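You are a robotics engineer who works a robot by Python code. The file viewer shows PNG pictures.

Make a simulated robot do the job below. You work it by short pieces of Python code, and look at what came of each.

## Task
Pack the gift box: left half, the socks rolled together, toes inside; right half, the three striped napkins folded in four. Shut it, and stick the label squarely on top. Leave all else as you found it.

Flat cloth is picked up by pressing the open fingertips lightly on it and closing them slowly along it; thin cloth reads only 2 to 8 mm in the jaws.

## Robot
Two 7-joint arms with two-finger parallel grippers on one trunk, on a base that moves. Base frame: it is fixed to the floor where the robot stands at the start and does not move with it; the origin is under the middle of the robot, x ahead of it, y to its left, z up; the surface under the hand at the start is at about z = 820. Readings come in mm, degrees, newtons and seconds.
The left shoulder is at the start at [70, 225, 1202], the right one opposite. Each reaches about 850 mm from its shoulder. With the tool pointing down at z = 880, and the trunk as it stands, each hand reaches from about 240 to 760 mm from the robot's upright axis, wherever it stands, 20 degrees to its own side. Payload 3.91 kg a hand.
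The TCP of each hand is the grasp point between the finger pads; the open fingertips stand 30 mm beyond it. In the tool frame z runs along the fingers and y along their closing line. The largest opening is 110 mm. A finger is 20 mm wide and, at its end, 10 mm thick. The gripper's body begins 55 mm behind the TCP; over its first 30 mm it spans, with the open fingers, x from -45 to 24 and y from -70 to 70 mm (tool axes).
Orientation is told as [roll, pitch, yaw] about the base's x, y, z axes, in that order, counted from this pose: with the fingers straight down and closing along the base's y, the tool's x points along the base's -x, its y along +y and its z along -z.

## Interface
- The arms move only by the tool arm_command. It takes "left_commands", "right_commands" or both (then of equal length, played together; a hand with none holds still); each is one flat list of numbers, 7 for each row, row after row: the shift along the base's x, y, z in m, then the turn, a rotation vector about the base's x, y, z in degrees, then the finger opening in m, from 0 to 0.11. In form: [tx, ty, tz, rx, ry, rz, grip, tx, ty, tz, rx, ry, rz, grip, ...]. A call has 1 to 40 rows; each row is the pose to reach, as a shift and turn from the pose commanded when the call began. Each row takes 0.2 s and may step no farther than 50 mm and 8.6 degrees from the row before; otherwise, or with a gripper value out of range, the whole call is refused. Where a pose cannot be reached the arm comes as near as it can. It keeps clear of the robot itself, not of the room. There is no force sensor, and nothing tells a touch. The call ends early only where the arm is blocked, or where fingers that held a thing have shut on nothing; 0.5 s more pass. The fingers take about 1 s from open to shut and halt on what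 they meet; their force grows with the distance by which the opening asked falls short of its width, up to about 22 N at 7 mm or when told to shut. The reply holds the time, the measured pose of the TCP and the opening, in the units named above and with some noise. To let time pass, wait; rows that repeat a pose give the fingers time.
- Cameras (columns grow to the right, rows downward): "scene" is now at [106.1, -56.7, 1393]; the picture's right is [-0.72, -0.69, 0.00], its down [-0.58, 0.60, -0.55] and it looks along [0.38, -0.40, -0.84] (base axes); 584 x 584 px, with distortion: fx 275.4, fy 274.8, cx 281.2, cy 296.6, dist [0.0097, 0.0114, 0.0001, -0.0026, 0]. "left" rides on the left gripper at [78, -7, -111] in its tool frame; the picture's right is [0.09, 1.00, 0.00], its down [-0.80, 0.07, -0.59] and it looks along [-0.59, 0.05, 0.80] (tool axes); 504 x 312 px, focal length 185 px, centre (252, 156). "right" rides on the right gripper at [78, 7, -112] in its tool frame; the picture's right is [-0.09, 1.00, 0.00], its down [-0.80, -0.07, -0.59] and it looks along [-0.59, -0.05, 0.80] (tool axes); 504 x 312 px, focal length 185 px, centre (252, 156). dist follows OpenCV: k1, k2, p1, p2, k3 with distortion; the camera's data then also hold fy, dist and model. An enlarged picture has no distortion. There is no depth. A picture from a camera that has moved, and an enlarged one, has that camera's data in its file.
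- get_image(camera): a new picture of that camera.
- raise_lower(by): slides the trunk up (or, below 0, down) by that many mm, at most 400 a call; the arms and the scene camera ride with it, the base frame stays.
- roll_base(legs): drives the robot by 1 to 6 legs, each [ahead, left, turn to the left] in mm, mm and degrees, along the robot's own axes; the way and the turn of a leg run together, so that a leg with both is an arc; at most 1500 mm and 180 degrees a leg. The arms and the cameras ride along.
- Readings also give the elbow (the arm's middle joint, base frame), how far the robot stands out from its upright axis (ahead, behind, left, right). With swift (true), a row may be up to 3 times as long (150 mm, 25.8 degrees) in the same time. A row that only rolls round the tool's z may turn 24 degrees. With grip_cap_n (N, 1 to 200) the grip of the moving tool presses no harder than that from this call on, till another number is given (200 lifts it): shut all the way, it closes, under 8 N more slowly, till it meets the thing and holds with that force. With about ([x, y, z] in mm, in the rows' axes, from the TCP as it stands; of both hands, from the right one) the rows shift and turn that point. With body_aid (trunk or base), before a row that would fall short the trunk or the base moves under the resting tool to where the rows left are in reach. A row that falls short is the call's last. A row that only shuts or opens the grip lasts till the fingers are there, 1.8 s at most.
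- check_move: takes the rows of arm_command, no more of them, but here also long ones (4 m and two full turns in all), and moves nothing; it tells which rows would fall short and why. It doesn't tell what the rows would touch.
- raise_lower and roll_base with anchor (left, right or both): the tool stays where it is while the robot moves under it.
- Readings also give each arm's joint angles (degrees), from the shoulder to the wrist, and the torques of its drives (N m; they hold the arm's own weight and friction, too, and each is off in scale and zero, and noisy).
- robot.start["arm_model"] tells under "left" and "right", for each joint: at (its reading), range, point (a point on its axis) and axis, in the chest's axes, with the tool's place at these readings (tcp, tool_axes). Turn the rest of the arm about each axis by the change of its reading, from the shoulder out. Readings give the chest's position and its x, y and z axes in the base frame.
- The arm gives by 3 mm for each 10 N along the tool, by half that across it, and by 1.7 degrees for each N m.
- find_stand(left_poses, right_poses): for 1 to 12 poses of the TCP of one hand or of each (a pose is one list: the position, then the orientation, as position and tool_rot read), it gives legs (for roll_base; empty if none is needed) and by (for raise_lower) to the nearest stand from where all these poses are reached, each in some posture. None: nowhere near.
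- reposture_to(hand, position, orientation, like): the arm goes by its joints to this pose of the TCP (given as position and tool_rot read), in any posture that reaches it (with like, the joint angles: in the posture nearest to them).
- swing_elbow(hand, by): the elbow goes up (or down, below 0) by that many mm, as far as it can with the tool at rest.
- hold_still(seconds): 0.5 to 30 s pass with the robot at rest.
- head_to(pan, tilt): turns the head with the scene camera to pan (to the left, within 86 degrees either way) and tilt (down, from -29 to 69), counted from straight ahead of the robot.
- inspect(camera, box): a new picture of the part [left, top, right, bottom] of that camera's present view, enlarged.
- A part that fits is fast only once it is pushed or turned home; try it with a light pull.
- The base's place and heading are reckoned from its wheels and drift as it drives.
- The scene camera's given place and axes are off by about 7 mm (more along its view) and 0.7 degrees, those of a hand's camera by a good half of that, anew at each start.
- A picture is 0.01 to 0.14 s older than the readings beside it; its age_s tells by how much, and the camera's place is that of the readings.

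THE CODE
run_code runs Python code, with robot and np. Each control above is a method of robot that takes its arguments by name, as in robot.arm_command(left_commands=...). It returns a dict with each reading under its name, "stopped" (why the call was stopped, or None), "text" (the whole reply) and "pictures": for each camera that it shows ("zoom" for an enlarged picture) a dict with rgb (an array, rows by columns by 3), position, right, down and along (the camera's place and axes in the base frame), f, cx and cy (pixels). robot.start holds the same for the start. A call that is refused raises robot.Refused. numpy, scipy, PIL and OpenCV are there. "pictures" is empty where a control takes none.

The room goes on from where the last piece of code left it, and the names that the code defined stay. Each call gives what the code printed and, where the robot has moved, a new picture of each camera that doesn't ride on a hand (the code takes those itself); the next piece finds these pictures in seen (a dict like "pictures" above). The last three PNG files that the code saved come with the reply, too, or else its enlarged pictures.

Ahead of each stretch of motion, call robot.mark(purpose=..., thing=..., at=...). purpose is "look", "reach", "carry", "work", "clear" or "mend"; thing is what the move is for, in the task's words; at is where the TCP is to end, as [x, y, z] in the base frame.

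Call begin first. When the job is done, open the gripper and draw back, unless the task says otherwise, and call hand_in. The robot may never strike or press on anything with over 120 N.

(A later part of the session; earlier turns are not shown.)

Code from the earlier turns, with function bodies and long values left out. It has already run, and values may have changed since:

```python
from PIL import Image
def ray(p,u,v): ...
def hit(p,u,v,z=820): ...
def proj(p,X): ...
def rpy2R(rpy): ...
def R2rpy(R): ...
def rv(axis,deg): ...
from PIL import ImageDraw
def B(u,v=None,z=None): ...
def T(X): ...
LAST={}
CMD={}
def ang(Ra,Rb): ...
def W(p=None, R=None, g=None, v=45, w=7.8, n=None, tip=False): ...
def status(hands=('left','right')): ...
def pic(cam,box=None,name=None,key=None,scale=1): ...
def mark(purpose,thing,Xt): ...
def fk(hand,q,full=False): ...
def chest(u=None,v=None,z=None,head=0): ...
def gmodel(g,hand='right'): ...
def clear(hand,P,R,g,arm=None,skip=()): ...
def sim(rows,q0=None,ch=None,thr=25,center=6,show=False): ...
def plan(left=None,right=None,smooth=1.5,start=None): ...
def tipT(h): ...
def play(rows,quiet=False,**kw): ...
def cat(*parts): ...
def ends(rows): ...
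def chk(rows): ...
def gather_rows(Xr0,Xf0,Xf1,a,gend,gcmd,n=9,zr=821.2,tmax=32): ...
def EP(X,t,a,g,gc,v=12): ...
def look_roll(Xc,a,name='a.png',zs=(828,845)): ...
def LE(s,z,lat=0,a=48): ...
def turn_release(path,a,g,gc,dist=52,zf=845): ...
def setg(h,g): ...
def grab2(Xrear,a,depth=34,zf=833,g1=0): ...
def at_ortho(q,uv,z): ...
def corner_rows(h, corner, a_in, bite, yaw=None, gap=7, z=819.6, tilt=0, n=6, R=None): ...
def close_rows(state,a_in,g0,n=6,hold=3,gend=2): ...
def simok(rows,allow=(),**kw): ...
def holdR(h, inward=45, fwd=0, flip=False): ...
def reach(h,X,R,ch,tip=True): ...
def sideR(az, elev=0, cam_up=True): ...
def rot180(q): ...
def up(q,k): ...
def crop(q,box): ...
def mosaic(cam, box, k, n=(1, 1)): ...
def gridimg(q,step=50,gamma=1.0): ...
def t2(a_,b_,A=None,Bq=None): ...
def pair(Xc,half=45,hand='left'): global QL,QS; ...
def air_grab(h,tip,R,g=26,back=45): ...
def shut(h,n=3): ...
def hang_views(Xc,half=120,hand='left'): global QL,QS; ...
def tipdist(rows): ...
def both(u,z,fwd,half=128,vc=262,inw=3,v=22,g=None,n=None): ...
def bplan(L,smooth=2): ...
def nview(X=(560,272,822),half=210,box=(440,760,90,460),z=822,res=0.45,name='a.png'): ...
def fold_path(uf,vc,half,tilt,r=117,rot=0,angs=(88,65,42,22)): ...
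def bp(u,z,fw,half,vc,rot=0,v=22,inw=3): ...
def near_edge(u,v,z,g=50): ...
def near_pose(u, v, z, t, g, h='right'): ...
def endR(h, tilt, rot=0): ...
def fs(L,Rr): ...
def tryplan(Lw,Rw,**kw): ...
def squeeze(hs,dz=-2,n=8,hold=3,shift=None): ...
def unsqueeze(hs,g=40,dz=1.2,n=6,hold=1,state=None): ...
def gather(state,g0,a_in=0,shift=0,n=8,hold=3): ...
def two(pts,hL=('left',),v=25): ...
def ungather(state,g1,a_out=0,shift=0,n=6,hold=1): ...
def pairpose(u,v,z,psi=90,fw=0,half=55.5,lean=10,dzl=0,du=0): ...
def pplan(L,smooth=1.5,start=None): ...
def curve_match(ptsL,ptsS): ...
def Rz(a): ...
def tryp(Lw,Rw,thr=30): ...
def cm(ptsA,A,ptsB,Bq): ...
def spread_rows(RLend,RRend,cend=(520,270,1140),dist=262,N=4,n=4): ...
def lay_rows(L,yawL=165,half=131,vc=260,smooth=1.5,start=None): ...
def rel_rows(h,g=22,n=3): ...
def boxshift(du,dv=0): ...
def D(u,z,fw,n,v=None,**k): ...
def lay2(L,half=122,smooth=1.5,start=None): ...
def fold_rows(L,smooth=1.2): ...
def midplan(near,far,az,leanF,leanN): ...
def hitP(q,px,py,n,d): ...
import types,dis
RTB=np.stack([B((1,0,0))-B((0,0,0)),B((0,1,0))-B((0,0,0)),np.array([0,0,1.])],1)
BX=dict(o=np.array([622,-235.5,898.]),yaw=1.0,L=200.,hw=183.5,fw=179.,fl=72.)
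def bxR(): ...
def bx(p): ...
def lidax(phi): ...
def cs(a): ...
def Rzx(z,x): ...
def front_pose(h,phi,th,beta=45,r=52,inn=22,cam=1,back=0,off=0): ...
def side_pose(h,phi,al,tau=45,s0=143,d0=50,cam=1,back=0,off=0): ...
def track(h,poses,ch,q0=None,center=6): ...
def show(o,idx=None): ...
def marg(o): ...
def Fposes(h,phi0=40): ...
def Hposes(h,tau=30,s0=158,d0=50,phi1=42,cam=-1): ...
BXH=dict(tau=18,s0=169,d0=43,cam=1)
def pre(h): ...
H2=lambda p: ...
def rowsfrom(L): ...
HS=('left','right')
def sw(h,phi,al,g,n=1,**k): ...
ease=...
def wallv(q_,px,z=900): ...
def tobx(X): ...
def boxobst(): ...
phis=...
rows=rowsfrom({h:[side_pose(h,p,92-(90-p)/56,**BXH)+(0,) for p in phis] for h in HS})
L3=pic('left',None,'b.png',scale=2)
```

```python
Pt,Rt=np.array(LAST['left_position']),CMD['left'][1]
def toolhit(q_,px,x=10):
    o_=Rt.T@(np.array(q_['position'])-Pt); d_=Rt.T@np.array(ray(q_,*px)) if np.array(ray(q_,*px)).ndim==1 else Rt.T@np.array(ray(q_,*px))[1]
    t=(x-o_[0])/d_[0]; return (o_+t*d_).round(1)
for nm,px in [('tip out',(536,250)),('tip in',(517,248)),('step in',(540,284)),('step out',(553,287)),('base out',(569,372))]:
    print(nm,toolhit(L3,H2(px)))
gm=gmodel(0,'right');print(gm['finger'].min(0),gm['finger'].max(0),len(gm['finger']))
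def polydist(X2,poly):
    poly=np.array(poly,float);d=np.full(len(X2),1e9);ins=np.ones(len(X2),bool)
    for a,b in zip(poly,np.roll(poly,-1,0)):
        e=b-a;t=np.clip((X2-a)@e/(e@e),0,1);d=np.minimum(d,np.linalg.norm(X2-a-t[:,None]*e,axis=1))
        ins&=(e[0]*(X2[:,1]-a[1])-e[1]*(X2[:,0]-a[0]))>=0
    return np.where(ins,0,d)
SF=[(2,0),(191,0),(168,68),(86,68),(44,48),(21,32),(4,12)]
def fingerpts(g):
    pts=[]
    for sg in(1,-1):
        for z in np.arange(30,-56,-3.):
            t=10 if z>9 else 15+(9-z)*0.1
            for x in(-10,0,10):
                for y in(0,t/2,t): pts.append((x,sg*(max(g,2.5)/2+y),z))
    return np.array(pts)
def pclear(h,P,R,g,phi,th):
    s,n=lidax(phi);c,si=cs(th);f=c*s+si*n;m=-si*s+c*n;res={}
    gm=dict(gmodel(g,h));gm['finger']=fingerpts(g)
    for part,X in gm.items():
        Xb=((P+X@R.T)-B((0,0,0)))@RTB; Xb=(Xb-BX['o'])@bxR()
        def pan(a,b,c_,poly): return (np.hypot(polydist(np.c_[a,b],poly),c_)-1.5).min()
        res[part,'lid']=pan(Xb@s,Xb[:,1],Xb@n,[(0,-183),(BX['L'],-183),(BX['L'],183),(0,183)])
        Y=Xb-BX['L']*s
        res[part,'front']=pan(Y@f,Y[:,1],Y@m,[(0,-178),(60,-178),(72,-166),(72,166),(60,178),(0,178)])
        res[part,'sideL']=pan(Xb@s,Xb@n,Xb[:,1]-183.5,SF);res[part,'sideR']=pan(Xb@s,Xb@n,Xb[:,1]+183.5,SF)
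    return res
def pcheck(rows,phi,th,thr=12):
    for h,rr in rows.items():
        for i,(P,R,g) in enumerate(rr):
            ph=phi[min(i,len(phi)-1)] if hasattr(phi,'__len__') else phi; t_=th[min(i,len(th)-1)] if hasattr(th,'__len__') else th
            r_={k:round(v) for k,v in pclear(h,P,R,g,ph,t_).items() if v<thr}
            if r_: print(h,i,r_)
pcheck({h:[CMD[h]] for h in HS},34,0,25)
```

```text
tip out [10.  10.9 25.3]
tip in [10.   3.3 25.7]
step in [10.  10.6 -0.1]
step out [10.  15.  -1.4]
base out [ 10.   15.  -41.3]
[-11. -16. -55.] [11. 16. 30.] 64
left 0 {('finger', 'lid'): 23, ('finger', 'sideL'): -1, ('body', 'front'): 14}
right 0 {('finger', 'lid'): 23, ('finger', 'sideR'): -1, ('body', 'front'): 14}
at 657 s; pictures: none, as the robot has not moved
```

```python
def fingerpts(g):
    pts=[]
    for sg in(1,-1):
        for z in np.arange(30,-56,-3.):
            t=10 if z>1 else 14.5
            for x in(-10,0,10):
                for y in(0,t/2,t): pts.append((x,sg*(max(g,2.5)/2+y),z))
    return np.array(pts)
from scipy.spatial.transform import Rotation as Rot, Slerp
def slerp(Ra,Rb,t): return Ra@Rot.from_rotvec(t*Rot.from_matrix(Ra.T@Rb).as_rotvec()).as_matrix()
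FP=dict(beta=92,r=54,inn=-13,cam=1)
h='right'
p0,R0=side_pose(h,34,91,**BXH); p1,_=side_pose(h,34,91,back=48,**BXH)
p3,R3_=front_pose(h,34,0,back=42,**FP)
print(p0,p1,p3,ang(R0,R3_))
pm=np.array([405,-510,985.])
rel=plan(None,[W(p0,R0,18,n=1)],smooth=0)
Rw=[W(p1,R0,18,n=2),W(np.array([408,-475,972.]),slerp(R0,R3_,0.22),24),W(np.array([410,-495,1015.]),slerp(R0,R3_,0.7),30),W(p3,R3_,34)]
rows=plan(None,Rw,start=ends(rel))
rows=cat(rel,rows)
print(rows.keys(),len(rows['right']))
pcheck({'right':rows['right']},34,0,15)
o=sim({'right':rows['right']},thr=40);print(chk(rows))
full={'right':rows['right'][-1:]+rowsfrom({'right':[front_pose(h,p,t,**FP)+(0,) for p,t in zip(np.linspace(34,19,16),np.linspace(0,100,16))]})['right']}
pcheck(full,[34]+list(np.linspace(34,19,16)),[0]+list(np.linspace(0,100,16)),6)
o=sim(cat({'right':rows['right']},full),thr=30)
```

```text
[ 461.81 -421.73  959.86] [ 415.68 -422.31  973.09] [ 418.79 -473.55 1041.38] 111.92007146303288
dict_keys(['right']) 19
right 0 {('finger', 'sideR'): 6, ('body', 'front'): 14}
right 1 {('finger', 'sideR'): 6}
right 2 {('finger', 'sideR'): 6}
right 3 {('finger', 'sideR'): 10}
right 4 {('finger', 'sideR'): 14}
right rows 19 ikerr 0.0 qmin [  15   48 -116   81   25  -39   10] qmax [ 55  71 -85 112  77  79  48] 
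   near {}
True
right 1 {('finger', 'front'): 0}
right 2 {('finger', 'front'): 0}
right 3 {('finger', 'front'): 0}
right 4 {('finger', 'front'): 0}
right 5 {('finger', 'front'): 0}
right 6 {('finger', 'front'): 0}
right 7 {('finger', 'front'): 0}
right 8 {('finger', 'front'): 0}
right 9 {('finger', 'front'): 0}
right 10 {('finger', 'front'): 0}
right 11 {('finger', 'front'): 0}
right 12 {('finger', 'front'): 0}
right 13 {('finger', 'front'): 0}
right 14 {('finger', 'front'): 0}
right 15 {('finger', 'front'): 0}
right 16 {('finger', 'front'): 0, ('finger', 'sideR'): 1}
right rows 36 ikerr 0.0 qmin [  15   43 -116   50   22  -39  -92] qmax [ 58  71 -85 112  77  79  48] 
   near {('finger', 'wallR'): (-1, 35), ('finger', 'wallF'): (1, 35)}
at 657 s; pictures: scene
```

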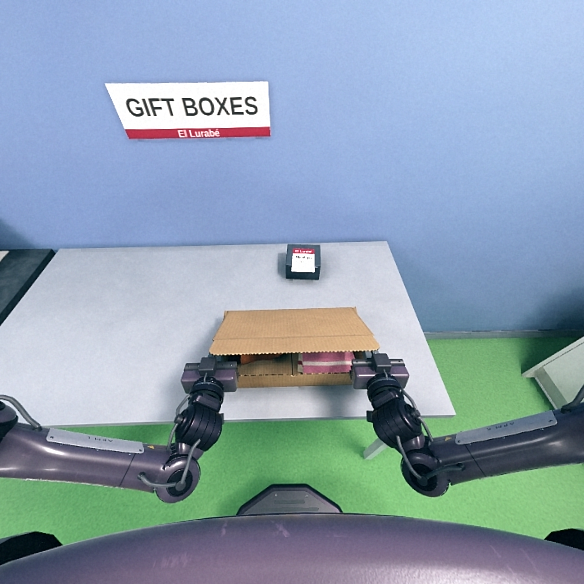

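```python
mark('reach','gift box lid: front flap',front_pose('right',34,0,**FP)[0])
play(rows)
R3=pic('right',None,'c.png',scale=2)
S3=pic('scene',[165,260,460,440],'a.png')
```

```text
t 663.0 rows 19
right T [ 417.9 -473.2 1042.6] tip [ 398.9 -466.3 1064.8] err [-0.9  0.3  1.2] aerr 75.7 open 34.4 q [  62   63 -122   77   60   75   35] elb [ 206 -716 1281]
at 663 s; pictures: scene, c.png, a.png
```

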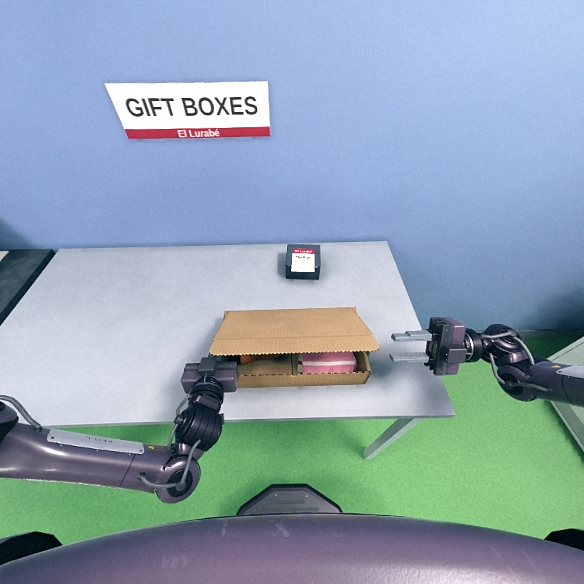

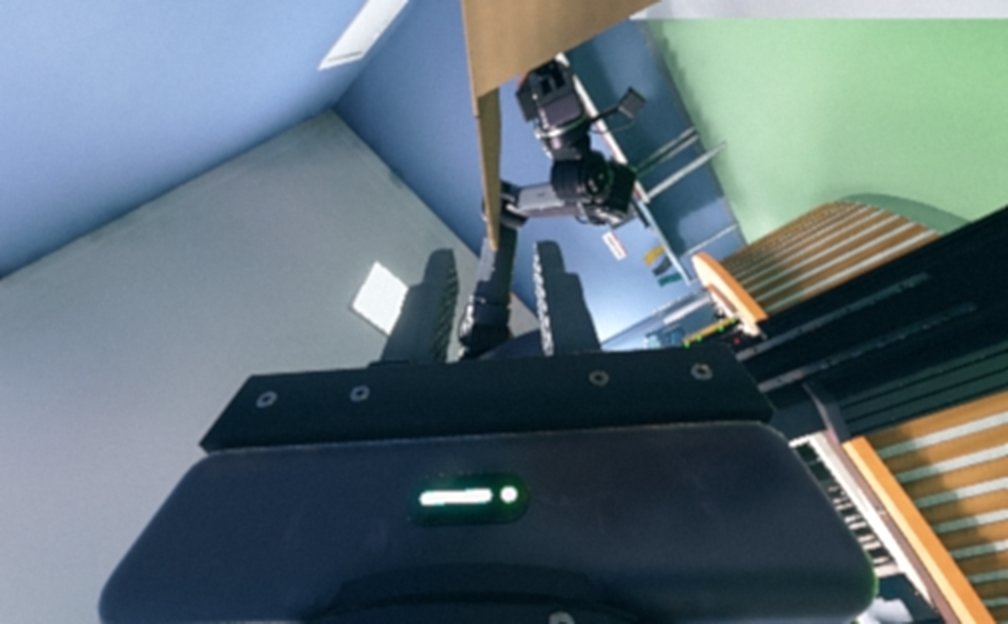

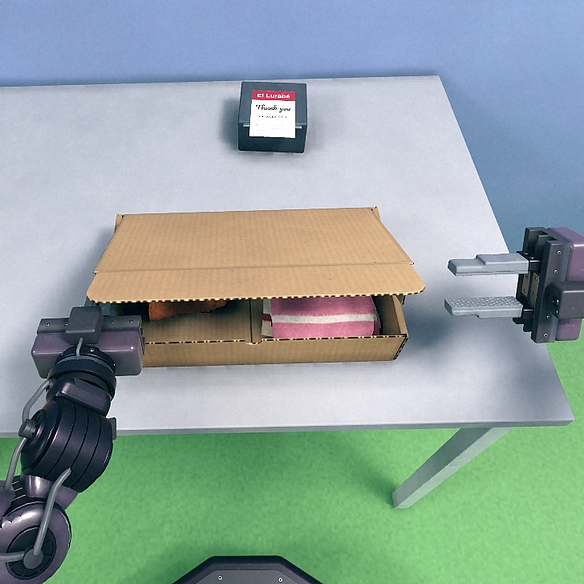

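```python
print(LAST['right_tool_rot'],R2rpy(CMD['right'][1]))
print(CMD['right'][1]); print(rpy2R(LAST['right_tool_rot']))
cp,ca=chest(); pf,Rf=fk('right',np.array(LAST['right_joint angles']))[:2]
print(cp+ca.T@pf, ca.T@Rf)
print(R3['along'],CMD['right'][1]@np.array([-0.59,-0.05,0.8]))
r=robot.get_image(camera='right'); print(r['text'][:900])
```

```text
[-91.5, -34.1, 167.3] [-58.62   3.55  98.1 ]
[[ 0.81 -0.54  0.24]
 [-0.18  0.15  0.97]
 [-0.56 -0.83  0.02]]
[[ 0.39 -0.74 -0.54]
 [ 0.9   0.18  0.4 ]
 [-0.2  -0.64  0.74]]
[ 398.19 -349.43 1047.19] [[ 0.79 -0.53 -0.3 ]
 [ 0.26 -0.15  0.95]
 [-0.56 -0.83  0.02]]
[-0.26  0.88  0.39] [-0.26  0.88  0.39]
taken
at 663 s; pictures: none, as the robot has not moved
```

```python
R0=np.diag([-1.,1,-1])
status()
def used(code):
    s={i.argval for i in dis.get_instructions(code) if i.opname in('LOAD_GLOBAL','LOAD_NAME')}
    for c in code.co_consts:
        if isinstance(c,types.CodeType): s|=used(c)
    return s
core='keep save ray hit proj tri zoom rpy2R R2rpy rv fk mark_img corr B T ortho upd sync ang ori W plan _plan flat status play go pic zat mark drive_to ik chest gmodel bdist clear armpts sim simok cat ends chk shiftcmd setg t2 cm hitP tipT gclean nview holdR sideR repost reach torq force fs _rot boxshift'.split()
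G=set()
for k in core: G|=used(globals()[k].__code__)
import builtins
for k in sorted(G):
    if hasattr(builtins,k): continue
    v=globals().get(k)
    if isinstance(v,types.FunctionType):
        if k not in core: print('fn',k,v.__code__.co_filename)
    else: print(k,type(v).__name__,str(v)[:70].replace('\n',' '))
RSERVED=G
```

```text
left T [454.5 -58.9 961.6] tip [483.3 -58.  953.4] err [-0.7 -1.   1.7] aerr 0.4 open 2.5 q [  42   42 -119  104   84  -42   43] elb [ 215  183 1182]
right T [ 417.9 -473.2 1042.6] tip [ 416.5 -443.3 1043.3] err [-0.9  0.3  1.2] aerr 0.2 open 34.4 q [  62   63 -122   77   60   75   35] elb [ 206 -716 1281]
CAMOF dict {'s0': 'scene', 'l0': 'left', 'r0': 'right', 'z0': 'scene', 's1': 'sce
CMD dict {'left': (array([ 420.54, -183.46,  959.86]), array([[-0.27,  0.25,  0
DEL dict {'scene': array([-0.34, -0.45,  0.89, -9.48,  7.14,  5.81]), 'left': a
LAST dict {'stopped': None, 'time_s': 663.0, 'left_position': [419.6, -184.2, 96
NP list [706]
OB0 dict {'table': ([342, -660, 700], [1022, 667, 818]), 'wallL': ([425, -72, 8
OBST dict {'table': ([342, -660, 700], [1022, 667, 818]), 'wallL': ([np.float64(
PICS dict {'s0': {'position': array([ 106.1,  -56.7, 1393. ]), 'right': array([-
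QL dict {'position': array([ 391.36, -170.  , 1120.12]), 'right': array([ 0.97
QS dict {'position': array([ 135.71, -383.3 , 1470.17]), 'right': array([-0.28
R0 ndarray [[-1.  0.  0.]  [ 0.  1.  0.]  [ 0.  0. -1.]]
RT ndarray [[ 0.96  0.28  0.  ]  [-0.28  0.96  0.  ]  [ 0.    0.    1.  ]]
Rot type <class 'scipy.spatial.transform._rotation.Rotation'>
Slerp type <class 'scipy.spatial.transform._rotation.Slerp'>
TH float64 -16.320897689009985
_M dict {'left': (array([[ 66.5, 157.3,   0.1],        [ 66.5, 227.3,   0. ], 
fn boxpts code14
fn dirv code22
robot Robot <__main__.Robot object at 0x7ff8e7fb8980>
at 663 s; pictures: none, as the robot has not moved
```

```python
def lidmodel(phi,th):
    s,n=lidax(phi);c,si=cs(th);f=c*s+si*n;e=np.array([0,1.,0]);L=BX['L']
    lines=[[ -183*e, L*s-183*e, L*s+183*e, 183*e],
           [L*s-178*e,L*s+58*f-178*e,L*s+72*f-164*e,L*s+72*f+164*e,L*s+58*f+178*e,L*s+178*e]]
    for sg in(1,-1): lines.append([a*s+b*n+sg*183.5*e for a,b in SF])
    lines.append([np.array(x,float) for x in [(0,-193,-1.5),(-201.5,-193,-1.5),(-201.5,193,-1.5),(0,193,-1.5)]])
    lines.append([np.array(x,float) for x in [(-201.5,-193,-1.5),(-201.5,-193,-80),(-201.5,193,-80),(-201.5,193,-1.5)]])
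    return [[B(bx(p)) for p in l] for l in lines]
def overlay(q_,lines,name,scale=2):
    im=Image.fromarray(q_['rgb']).resize((q_['rgb'].shape[1]*scale,q_['rgb'].shape[0]*scale),Image.BICUBIC);d=ImageDraw.Draw(im)
    for l in lines:
        for a,b in zip(l[:-1],l[1:]):
            P=[a+(b-a)*t for t in np.linspace(0,1,12)]
            P=[x for x in P if (x-q_['position'])@q_['along']>15]
            pp=[tuple((np.array(proj(q_,x)).ravel()[:2]+0.5)*scale) for x in P]
            if len(pp)>1:d.line(pp,fill=(255,0,0),width=1)
    im.save(name)
RA=pic('right',[150,0,380,142]); overlay(RA,lidmodel(34,0),'a.png')
SA=pic('scene',[320,290,440,410]); overlay(SA,lidmodel(34,0),'b.png')
LA=pic('left',None); overlay(LA,lidmodel(34,0),'c.png')
```

```text
at 663 s; pictures: a.png, b.png, c.png
```

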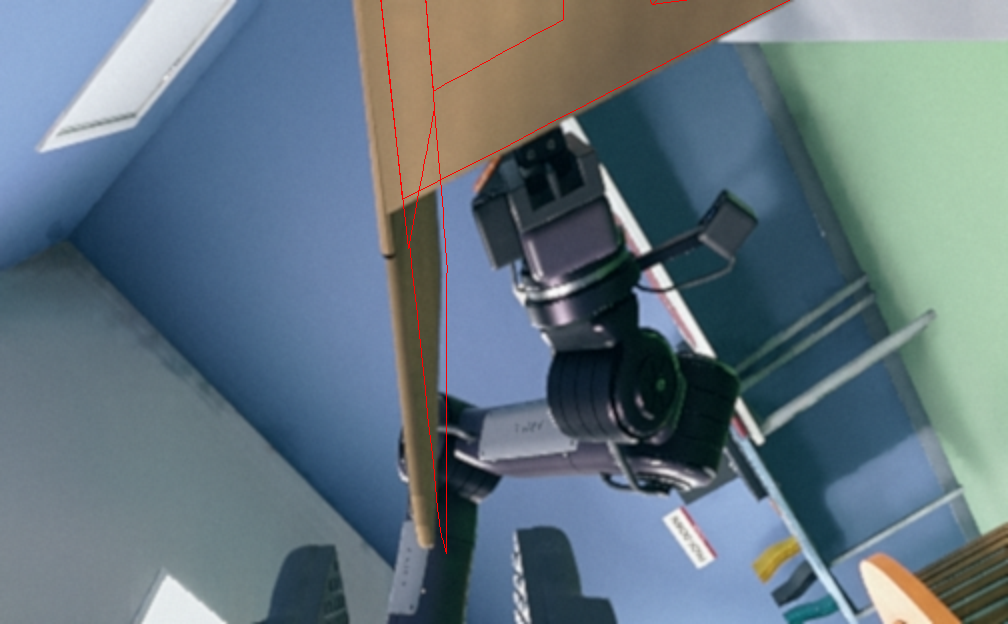

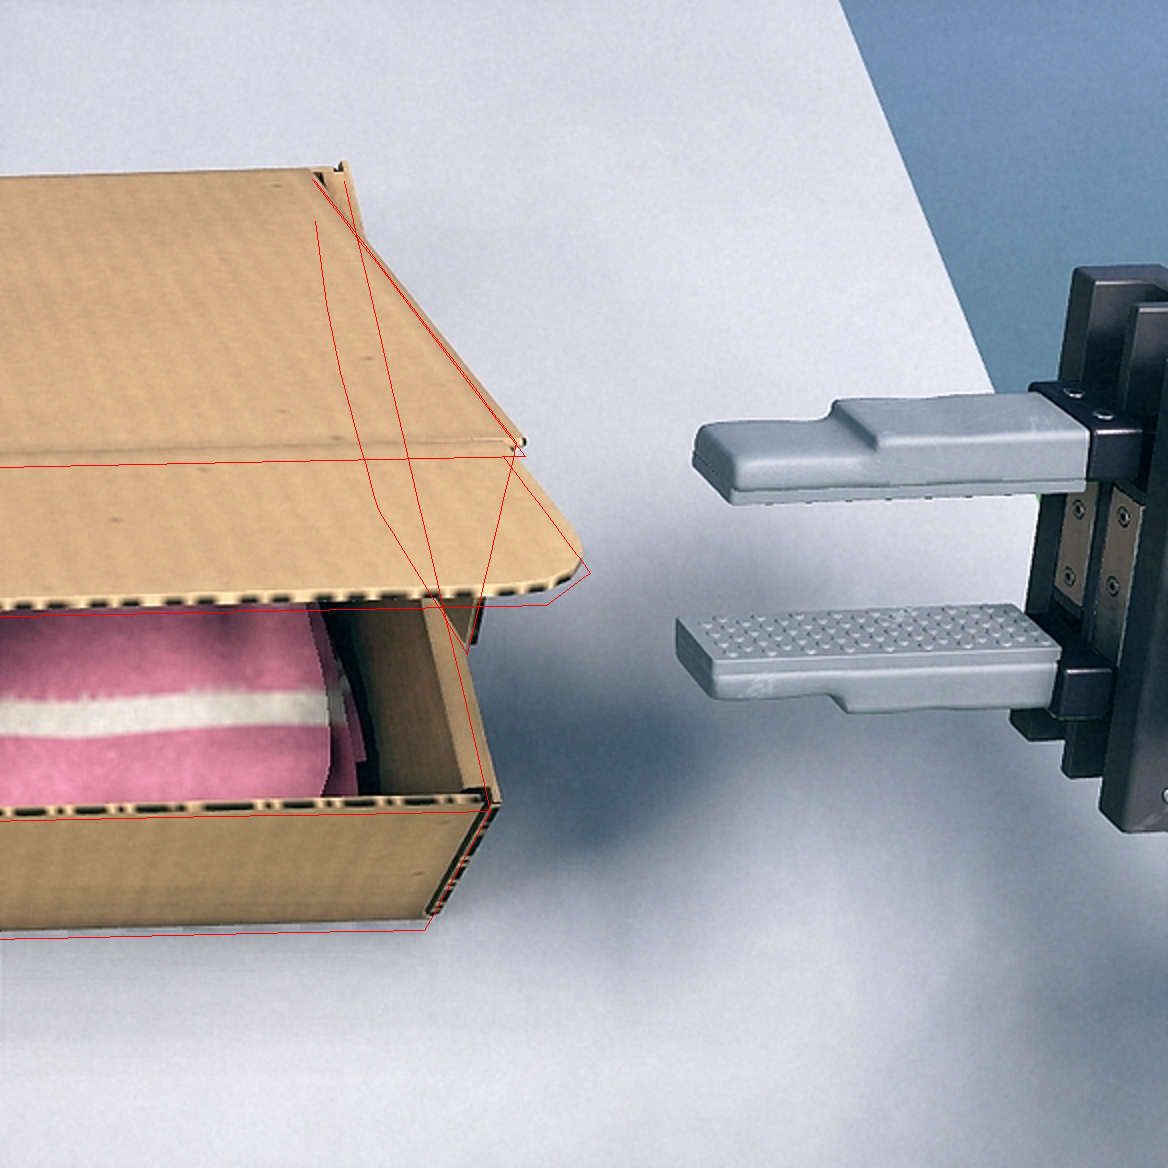

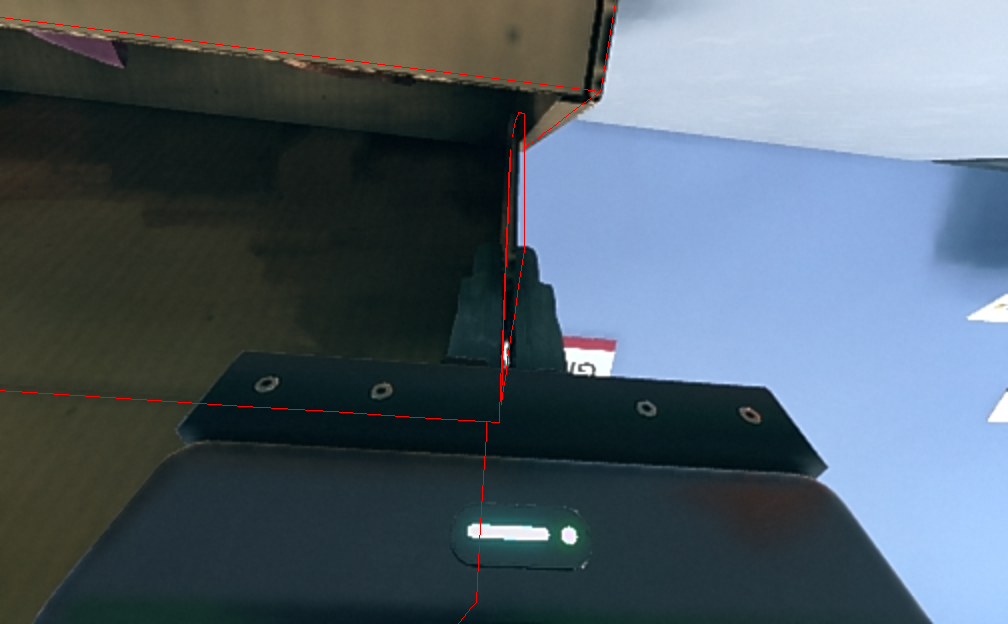

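```python
X,e=t2(H2((520,444)),H2((388,256)),SA,RA);print('lid corner',tobx(X),e)
s_,n__=lidax(34)
Xp=hitP(RA,*H2((388,256)),bxR()[:,1],bxR()[:,1]@bx((0,-183,0)));print(tobx(Xp),tobx(Xp)@s_,tobx(Xp)@n__)
Xp=hitP(RA,*H2((425,547)),bxR()[:,1],bxR()[:,1]@bx((0,-168,0)));print('tip',tobx(Xp),tobx(Xp)@s_,tobx(Xp)@n__)
for nm,px,z in [('hinge top',(200,176),903),('front wall top',(300,804),899.5),('front bottom',(300,922),821),('side wall back end',(345,162),899.5)]:
    print(nm,tobx(T(hit(SA,*H2(px),z))))
print('crease mid',tobx(hitP(SA,*H2((300,459)),bxR()@n__,(bxR()@n__)@bx(-4.5*n__)))@s_)
print('left cam: front wall top', t2(H2((578,96)),H2((578,96)),LA,LA) if 0 else tobx(T(hit(LA,*H2((500,88)),899.5))))
Xp=hitP(LA,*H2((90,390)),bxR()@n__,(bxR()@n__)@bx(-1*n__));print('left cam crease',tobx(Xp)@s_)
```

```text
lid corner [-163.5 -181.2  114.8] [0.1, 0.1]
[-163.3 -183.   114.6] 199.4653423359859 -3.6915046780347907
tip [-218.  -168.   152.6] 266.06302788663504 -4.607080615276527
hinge top [   0.5 -148.9    2. ]
front wall top [-198.7 -145.    -1.5]
front bottom [-198.5 -158.9  -80. ]
side wall back end [   7.3 -194.7   -1.5]
crease mid 207.23553228866987
left cam: front wall top [-192.2  172.2   -1.5]
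left cam crease 195.81725649222912
at 663 s; pictures: none, as the robot has not moved
```

```python
BX['L']=198.8
FP=dict(beta=92,r=53,inn=-11,cam=1)
p,R=front_pose('right',35,0,**FP)
rows=cat(plan(None,[W(p,R,20,n=3)],smooth=0.8),rowsfrom({'right':[(p,R,0)]}))
pcheck(rows,35,0,6)
play(rows,grip_cap_n=22);setg('right',0)
RA=pic('right',[150,0,380,142]); overlay(RA,lidmodel(35,0),'a.png')
SA=pic('scene',[320,290,440,410],'b.png')
```

```text
right 4 {('finger', 'front'): 0}
t 665.1 rows 5
right T [ 419.5 -429.  1045.7] tip [ 418.  -399.1 1046.5] err [-0.4  0.5  0.3] aerr 0.6 open 1.9 q [  71   60 -132   83   55   67   30] elb [ 225 -708 1295]
at 665 s; pictures: scene, a.png, b.png
```

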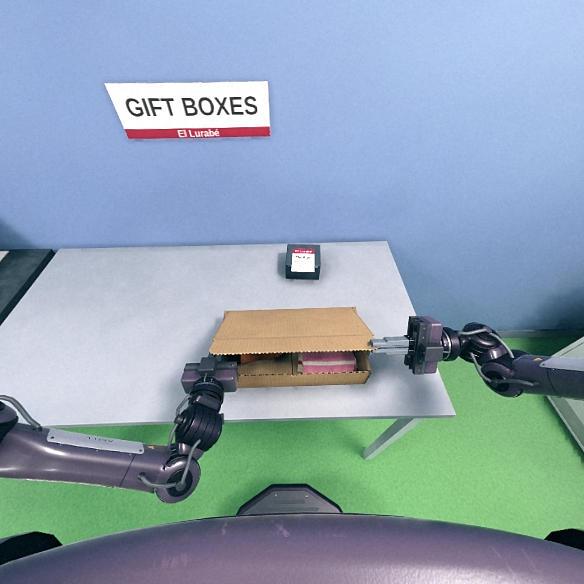

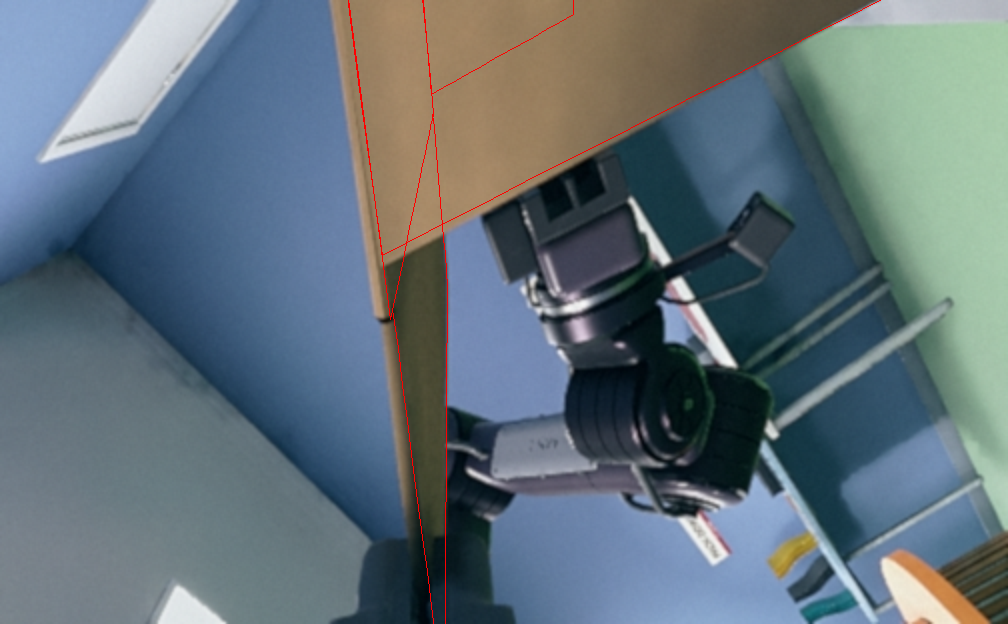

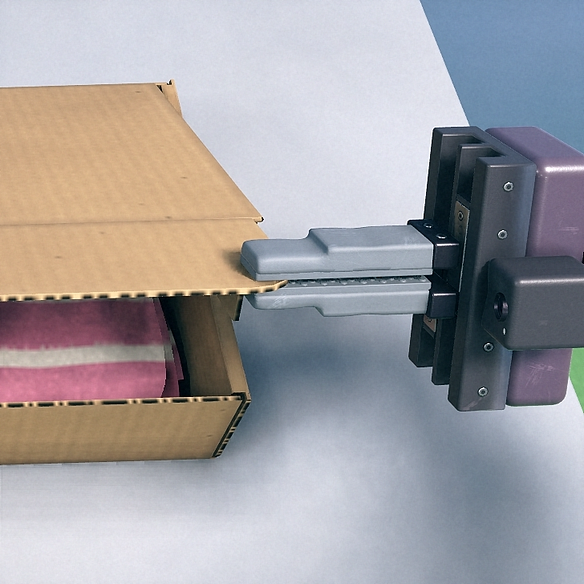

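```python
def pushR(el,yaw=0):
    c,s=cs(el); z=rv((0,0,1),yaw)@np.array([c,0,-s]); x=rv((0,0,1),yaw)@np.array([-s,0,-c]); return Rzx(z,x)
pa,Ra=side_pose('left',34,91,**BXH); pb,_=side_pose('left',34,91,back=52,**BXH)
relL=plan([W(pa,Ra,18,n=1)],None,smooth=0)
wait_tip=bx((-262,15,48))
Lrows=plan([W(pb,Ra,18,n=2),W(pb+np.array([-55,-10,8]),slerp(Ra,pushR(42),0.3),14,n=2),W(wait_tip,pushR(42),0,tip=True,n=10)],None,start=ends(relL))['left']
nL=len(Lrows); d0_=4
a=np.r_[np.zeros(d0_),ease(17)]
PH=35-9*a; THs=96*a
Rrows=rowsfrom({'right':[front_pose('right',p,t,**FP)+(0,) for p,t in zip(PH,THs)]})['right']
Lrows=Lrows+[Lrows[-1]]*(len(Rrows)-nL)
rows={'left':Lrows,'right':Rrows}
print(nL,len(Rrows))
pcheck({'left':Lrows},PH,THs,15)
o=sim(rows,thr=30);print(chk(rows))
```

```text
16 21
left 0 {('finger', 'sideL'): 6}
left 1 {('finger', 'sideL'): 6}
left rows 21 ikerr 0.0 qmin [ -27   -1 -106  106   65  -36  -25] qmax [ 32  48 -56 124  79 -27  39] 
   near {}
right rows 21 ikerr 0.0 qmin [  46   49 -128   60   34   69  -84] qmax [  69   64 -109   85   50   75   26] 
   near {('finger', 'wallR'): (22, 20), ('finger', 'wallF'): (25, 19)}
True
at 665 s; pictures: scene
```

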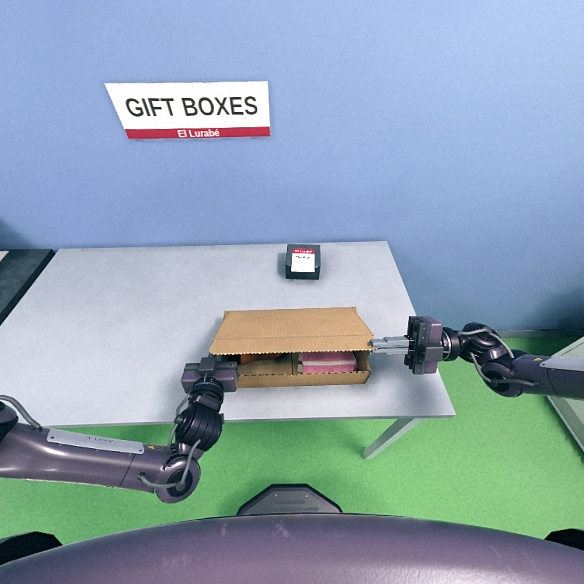

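```python
for el,yaw,vv in [(55,-30,50),(60,-20,50),(65,0,50),(50,-45,50),(70,-20,40)]:
    Rw_=pushR(el,yaw); wt=bx((-262,vv,55))
    Lr=plan([W(pb,Ra,18,n=2),W(pb+np.array([-55,-5,10]),slerp(Ra,Rw_,0.25),14,n=2),W(wt,Rw_,0,tip=True,n=10)],None,start=ends(relL))['left']
    o=track('left',[(T(P),R) for P,R,g in Lr],chest()); print(el,yaw,len(Lr),*marg(o)); show(o,[len(o)-1])
    o=track('left',[(bx((-198,vv,18))-Rw_.T[2]@RTB*30,Rw_)],chest(),o[-1][0]); show(o)
```

```text
55 -30 16 [ 60  64  48  11   9  50 126] 0.0 14.0
   15 [ -3  41 -48 131 -12 -65  46] e 0.0 el [  66  178 1124] wr [ 249 -130 1136]
   0 [ -1  32 -40 117 -21 -59  44] e 0.0 el [  78  139 1098] wr [ 313 -129 1099]
60 -20 16 [ 58  53  48  12   9  39 135] 0.0 11.0
   15 [ -3  30 -58 128  39 -76   5] e 0.0 el [  61  126 1091] wr [ 256 -156 1146]
   0 [-11  11 -37 116  23 -70  -5] e 0.0 el [  24   38 1067] wr [ 320 -155 1109]
65 0 16 [ 39   2  48  14   2  66 108] 7.2 12.0
   15 [-25 -21 -42 120  82 -47 -63] e 7.2 el [ -35 -128 1105] wr [ 261 -190 1150]
   0 [ -8 -14 -38 105  80 -59 -50] e 0.0 el [  43  -93 1074] wr [ 331 -192 1118]
50 -45 16 [ 64  69  48  11   9  70 114] 0.0 11.0
   15 [ 18  56 -64 131 -20 -45  58] e 0.0 el [ 128  233 1190] wr [ 258  -93 1124]
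   0 [ 22  49 -62 116 -24 -38  58] e 0.0 el [ 152  209 1169] wr [ 322  -92 1087]
70 -20 16 [ 59  45  48  12   9  24 135] 0.0 11.0
   15 [  2  22 -57 124  40 -91   1] e 0.0 el [  88   92 1077] wr [ 289 -177 1163]
   0 [ -2   7 -42 110  38 -84 -15] e 0.0 el [  71   18 1061] wr [ 353 -176 1126]
at 665 s; pictures: none, as the robot has not moved
```

```python
RP=pushR(50,-55)
Lrows=plan([W(pb,Ra,18,n=2),W(pb+np.array([-55,5,12]),slerp(Ra,RP,0.22),14,n=2),W(bx((-262,70,75)),RP,0,tip=True,n=11)],None,start=ends(relL))['left']
nL=len(Lrows);Lrows=Lrows+[Lrows[-1]]*(len(Rrows)-nL)
rows={'left':Lrows,'right':Rrows}
pcheck({'left':Lrows},PH,THs,15)
o=sim(rows,thr=30)
mark('work','gift box lid: fold the front flap down',front_pose('right',26,96,**FP)[0])
if chk(rows) is True:
    play(relL); play(rows)
RA=pic('right',None); overlay(RA,lidmodel(26,96),'a.png')
SA=pic('scene',[190,270,440,440],'b.png',scale=2)
LA=pic('left',None,'c.png',scale=2)
```

```text
left 0 {('finger', 'sideL'): 6}
left 1 {('finger', 'sideL'): 6}
left 10 {('finger', 'front'): 8}
left 11 {('finger', 'front'): 0}
left 12 {('finger', 'front'): 7}
left rows 21 ikerr 0.0 qmin [   9   45 -106  106  -28  -36   27] qmax [ 35  72 -73 135  79 -24  65] 
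   near {}
right rows 21 ikerr 0.0 qmin [  46   49 -128   60   34   69  -84] qmax [  69   64 -109   85   50   75   26] 
   near {('finger', 'wallR'): (22, 20), ('finger', 'wallF'): (25, 19)}
t 665.9 rows 1
left T [454.6 -58.4 961. ] tip [483.5 -57.6 952.7] err [-0.5 -0.5  1.1] aerr 0.3 open 18.6 q [  42   43 -119  104   84  -42   43] elb [ 215  184 1182]
t 670.6 rows 21
left T [ 347.4 -155.9 1000. ] tip [ 358.8 -171.6  977.1] err [-0.6  0.2  1. ] aerr 0.3 open 0.0 q [ 49  67 -89 134 -23 -31  67] elb [ 167  260 1270]
right T [ 429.1 -429.4  937.7] tip [ 428.1 -399.5  936.4] err [-0.2 -0.1 -0.6] aerr 1.1 open 9.3 q [  47   44 -117   53   68   72  -64] elb [ 234 -653 1198]
at 672 s; pictures: scene, a.png, b.png, c.png
```

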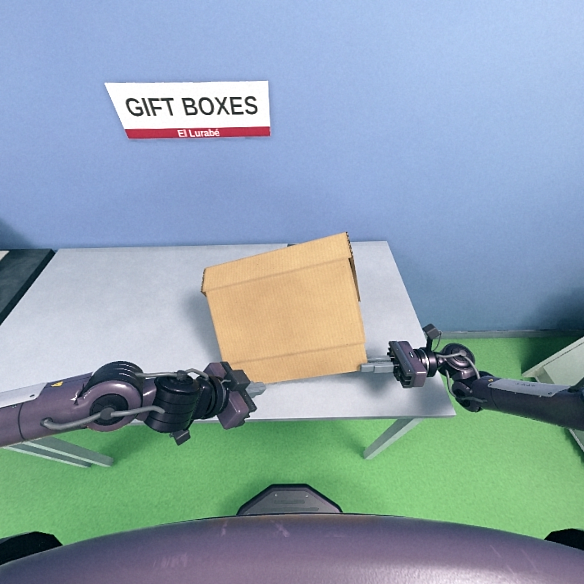

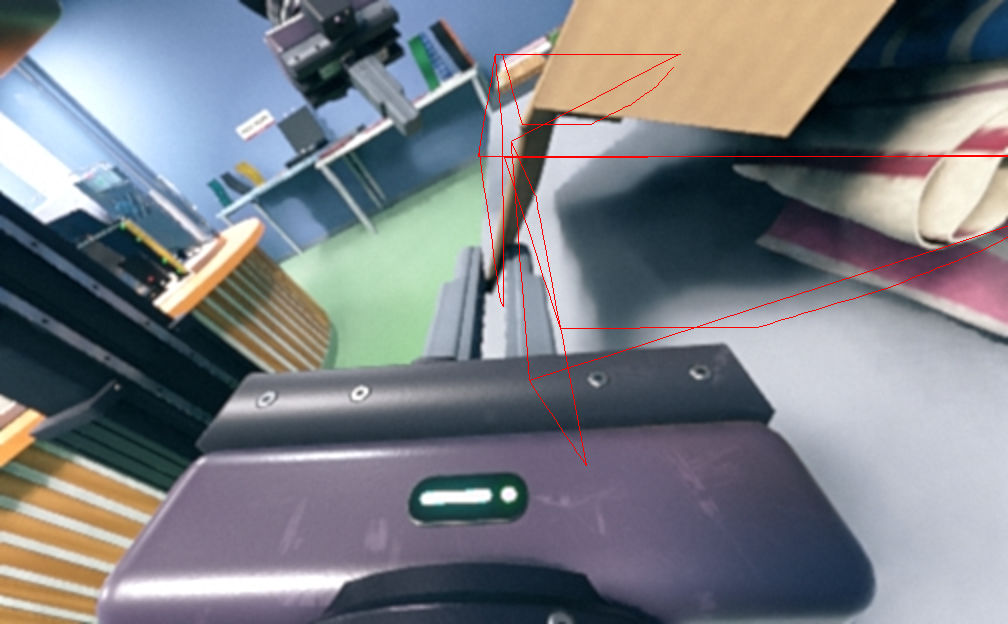

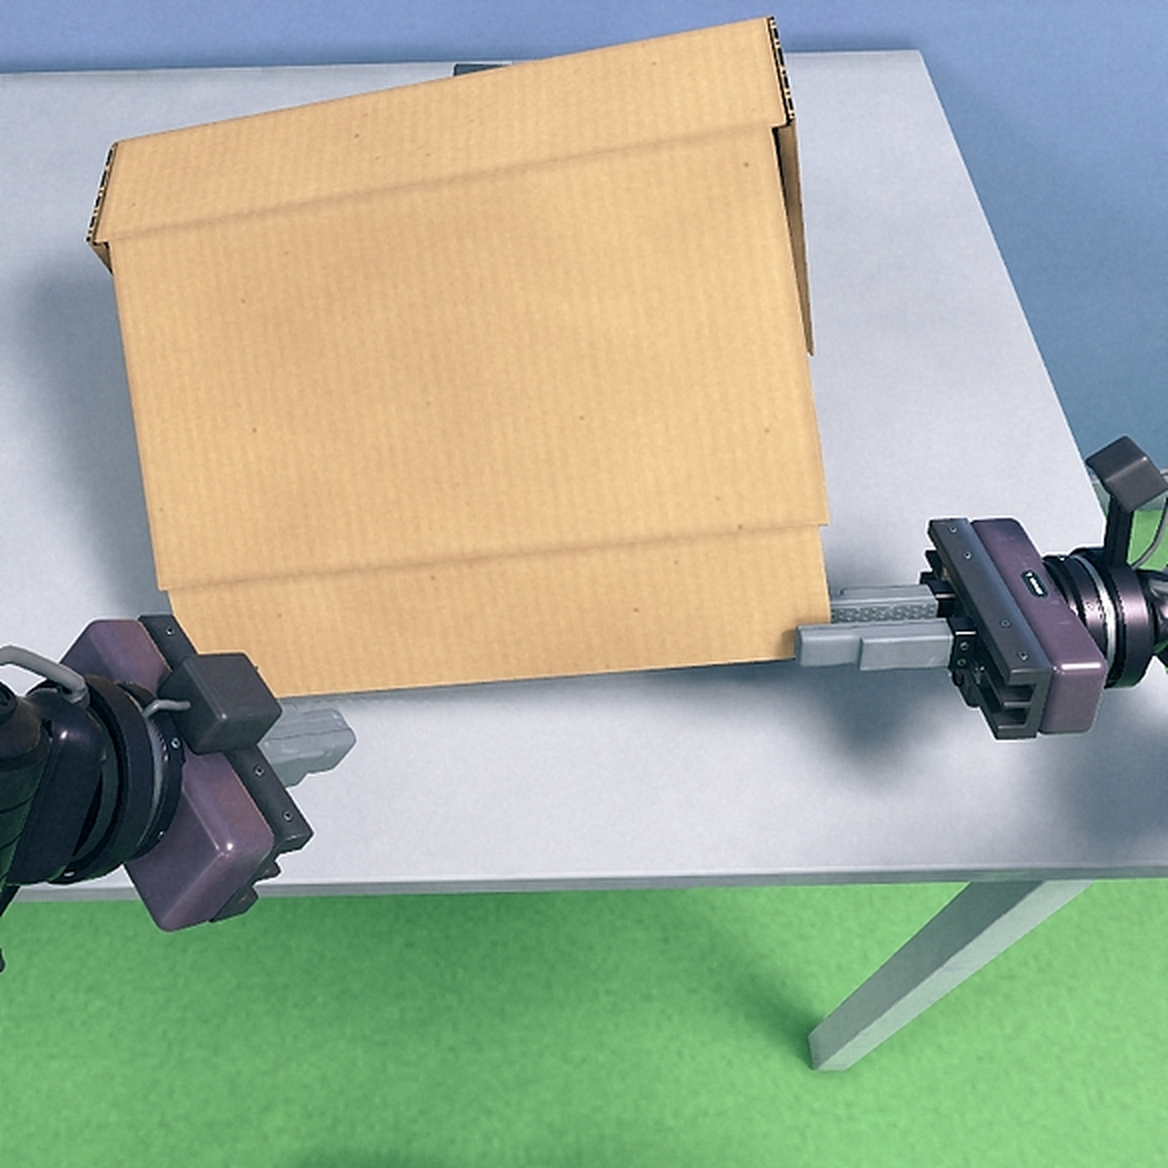

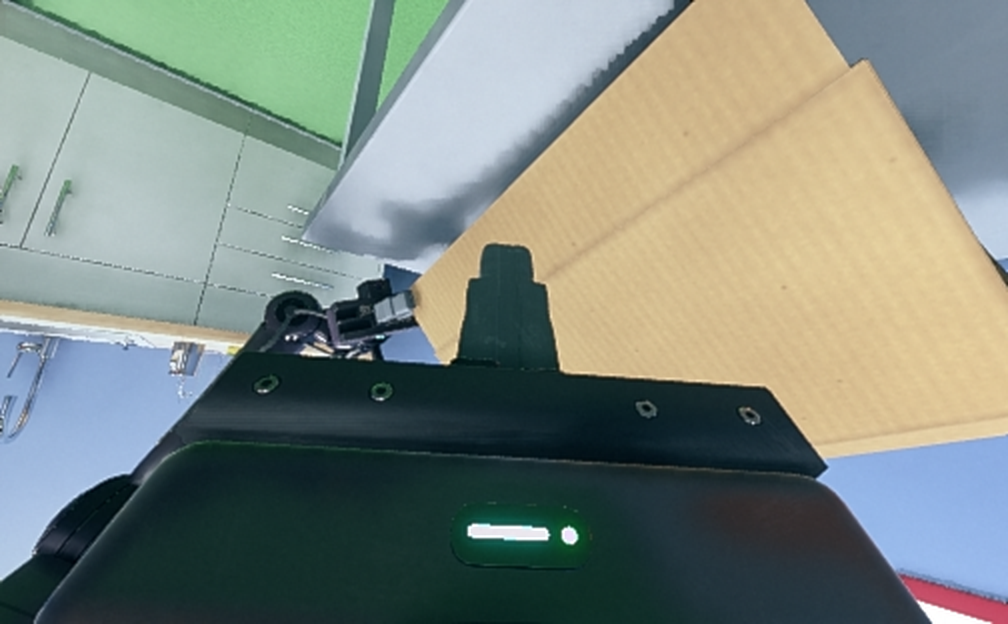

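```python
RA=pic('right',None,'a.png',scale=2)
RB_=pic('right',[260,0,504,190],'b.png',scale=2)
SA=pic('scene',[180,215,400,435],'c.png',scale=2)
LA=pic('left',None)
print(LAST['right_joint torques'],LAST['right_opening'])
print(T(RA['position']))
```

```text
[13.99, 4.85, 5.42, 0.02, 2.01, -0.01, -0.4] 9.3
[ 469.92 -538.46 1014.8 ]
at 673 s; pictures: a.png, b.png, c.png
```

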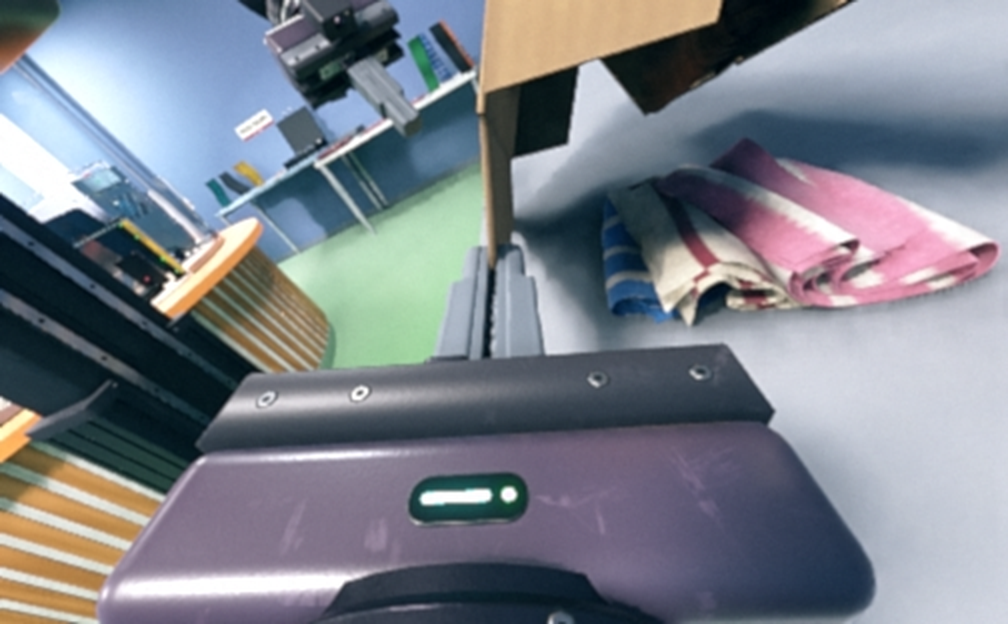

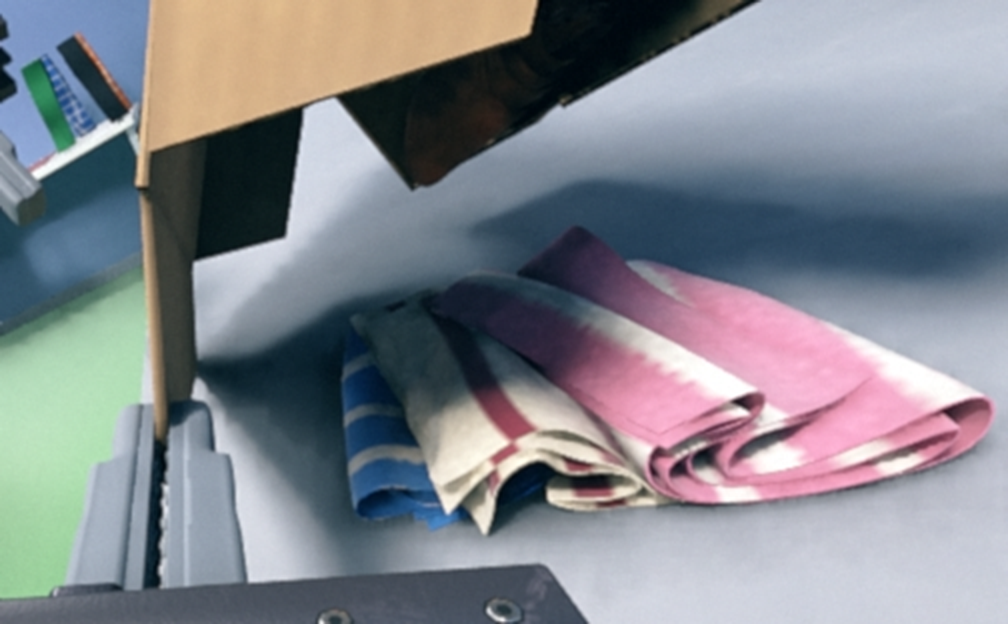

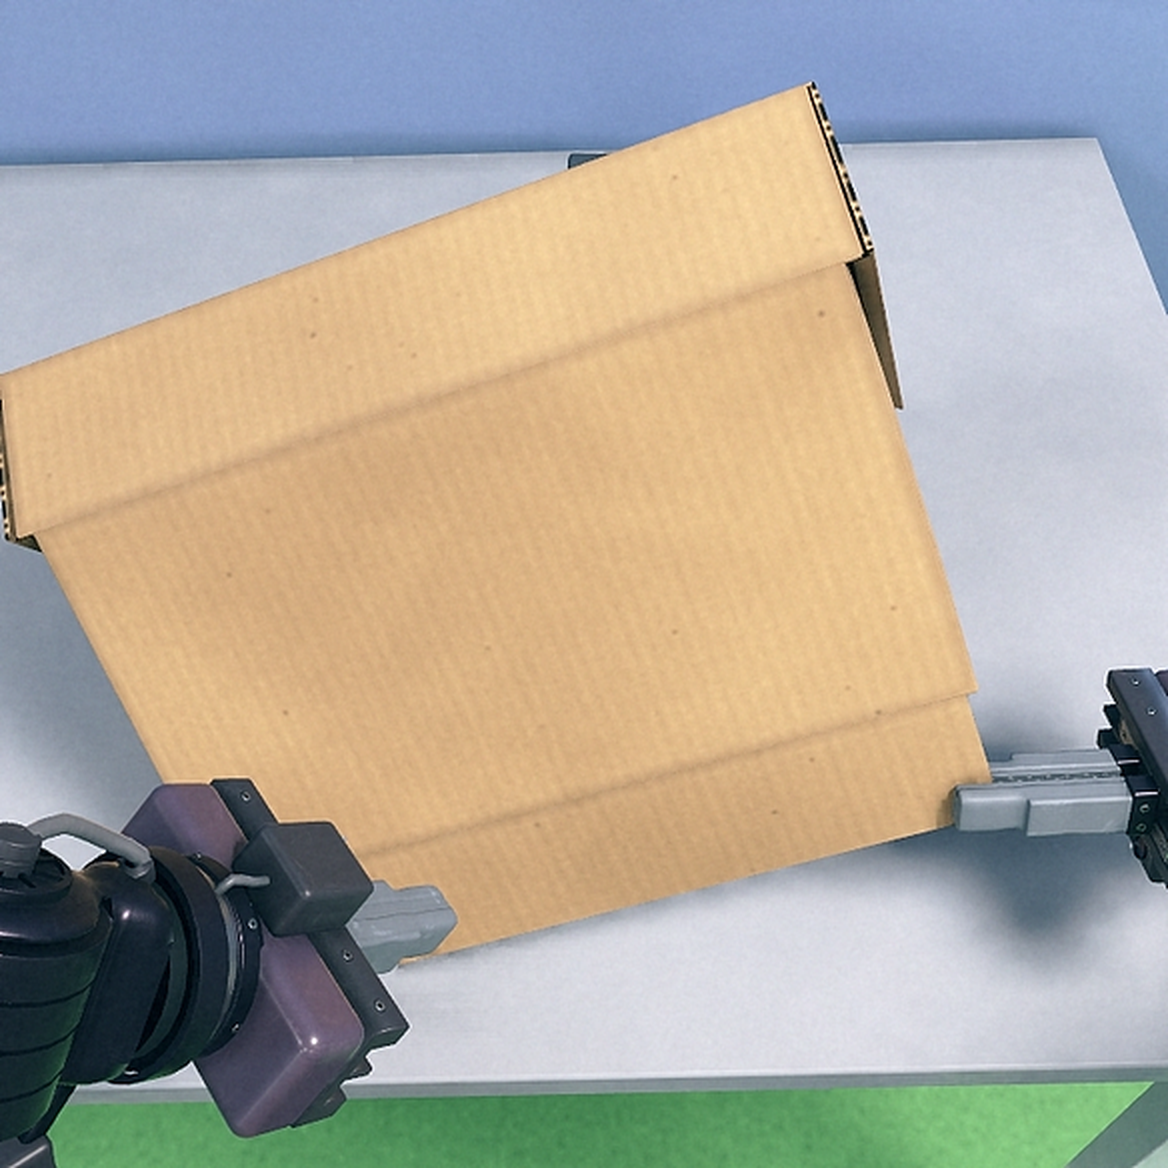

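```python
SA=pic('scene',[160,215,400,455],'a.png',scale=2)
LA=pic('left',None,'b.png',scale=2)
RC=pic('right',[280,0,440,99])
im=(255*(RC['rgb']/255.)**0.45).astype(np.uint8); Image.fromarray(im).resize((1008,624),Image.BICUBIC).save('c.png')
r=robot.get_image(camera='right'); print({k:v for k,v in r.items() if k not in('pictures','arm_model')})
```

```text
{'stopped': None, 'text': 'taken', 'taken': ''}
at 673 s; pictures: a.png, b.png, c.png
```

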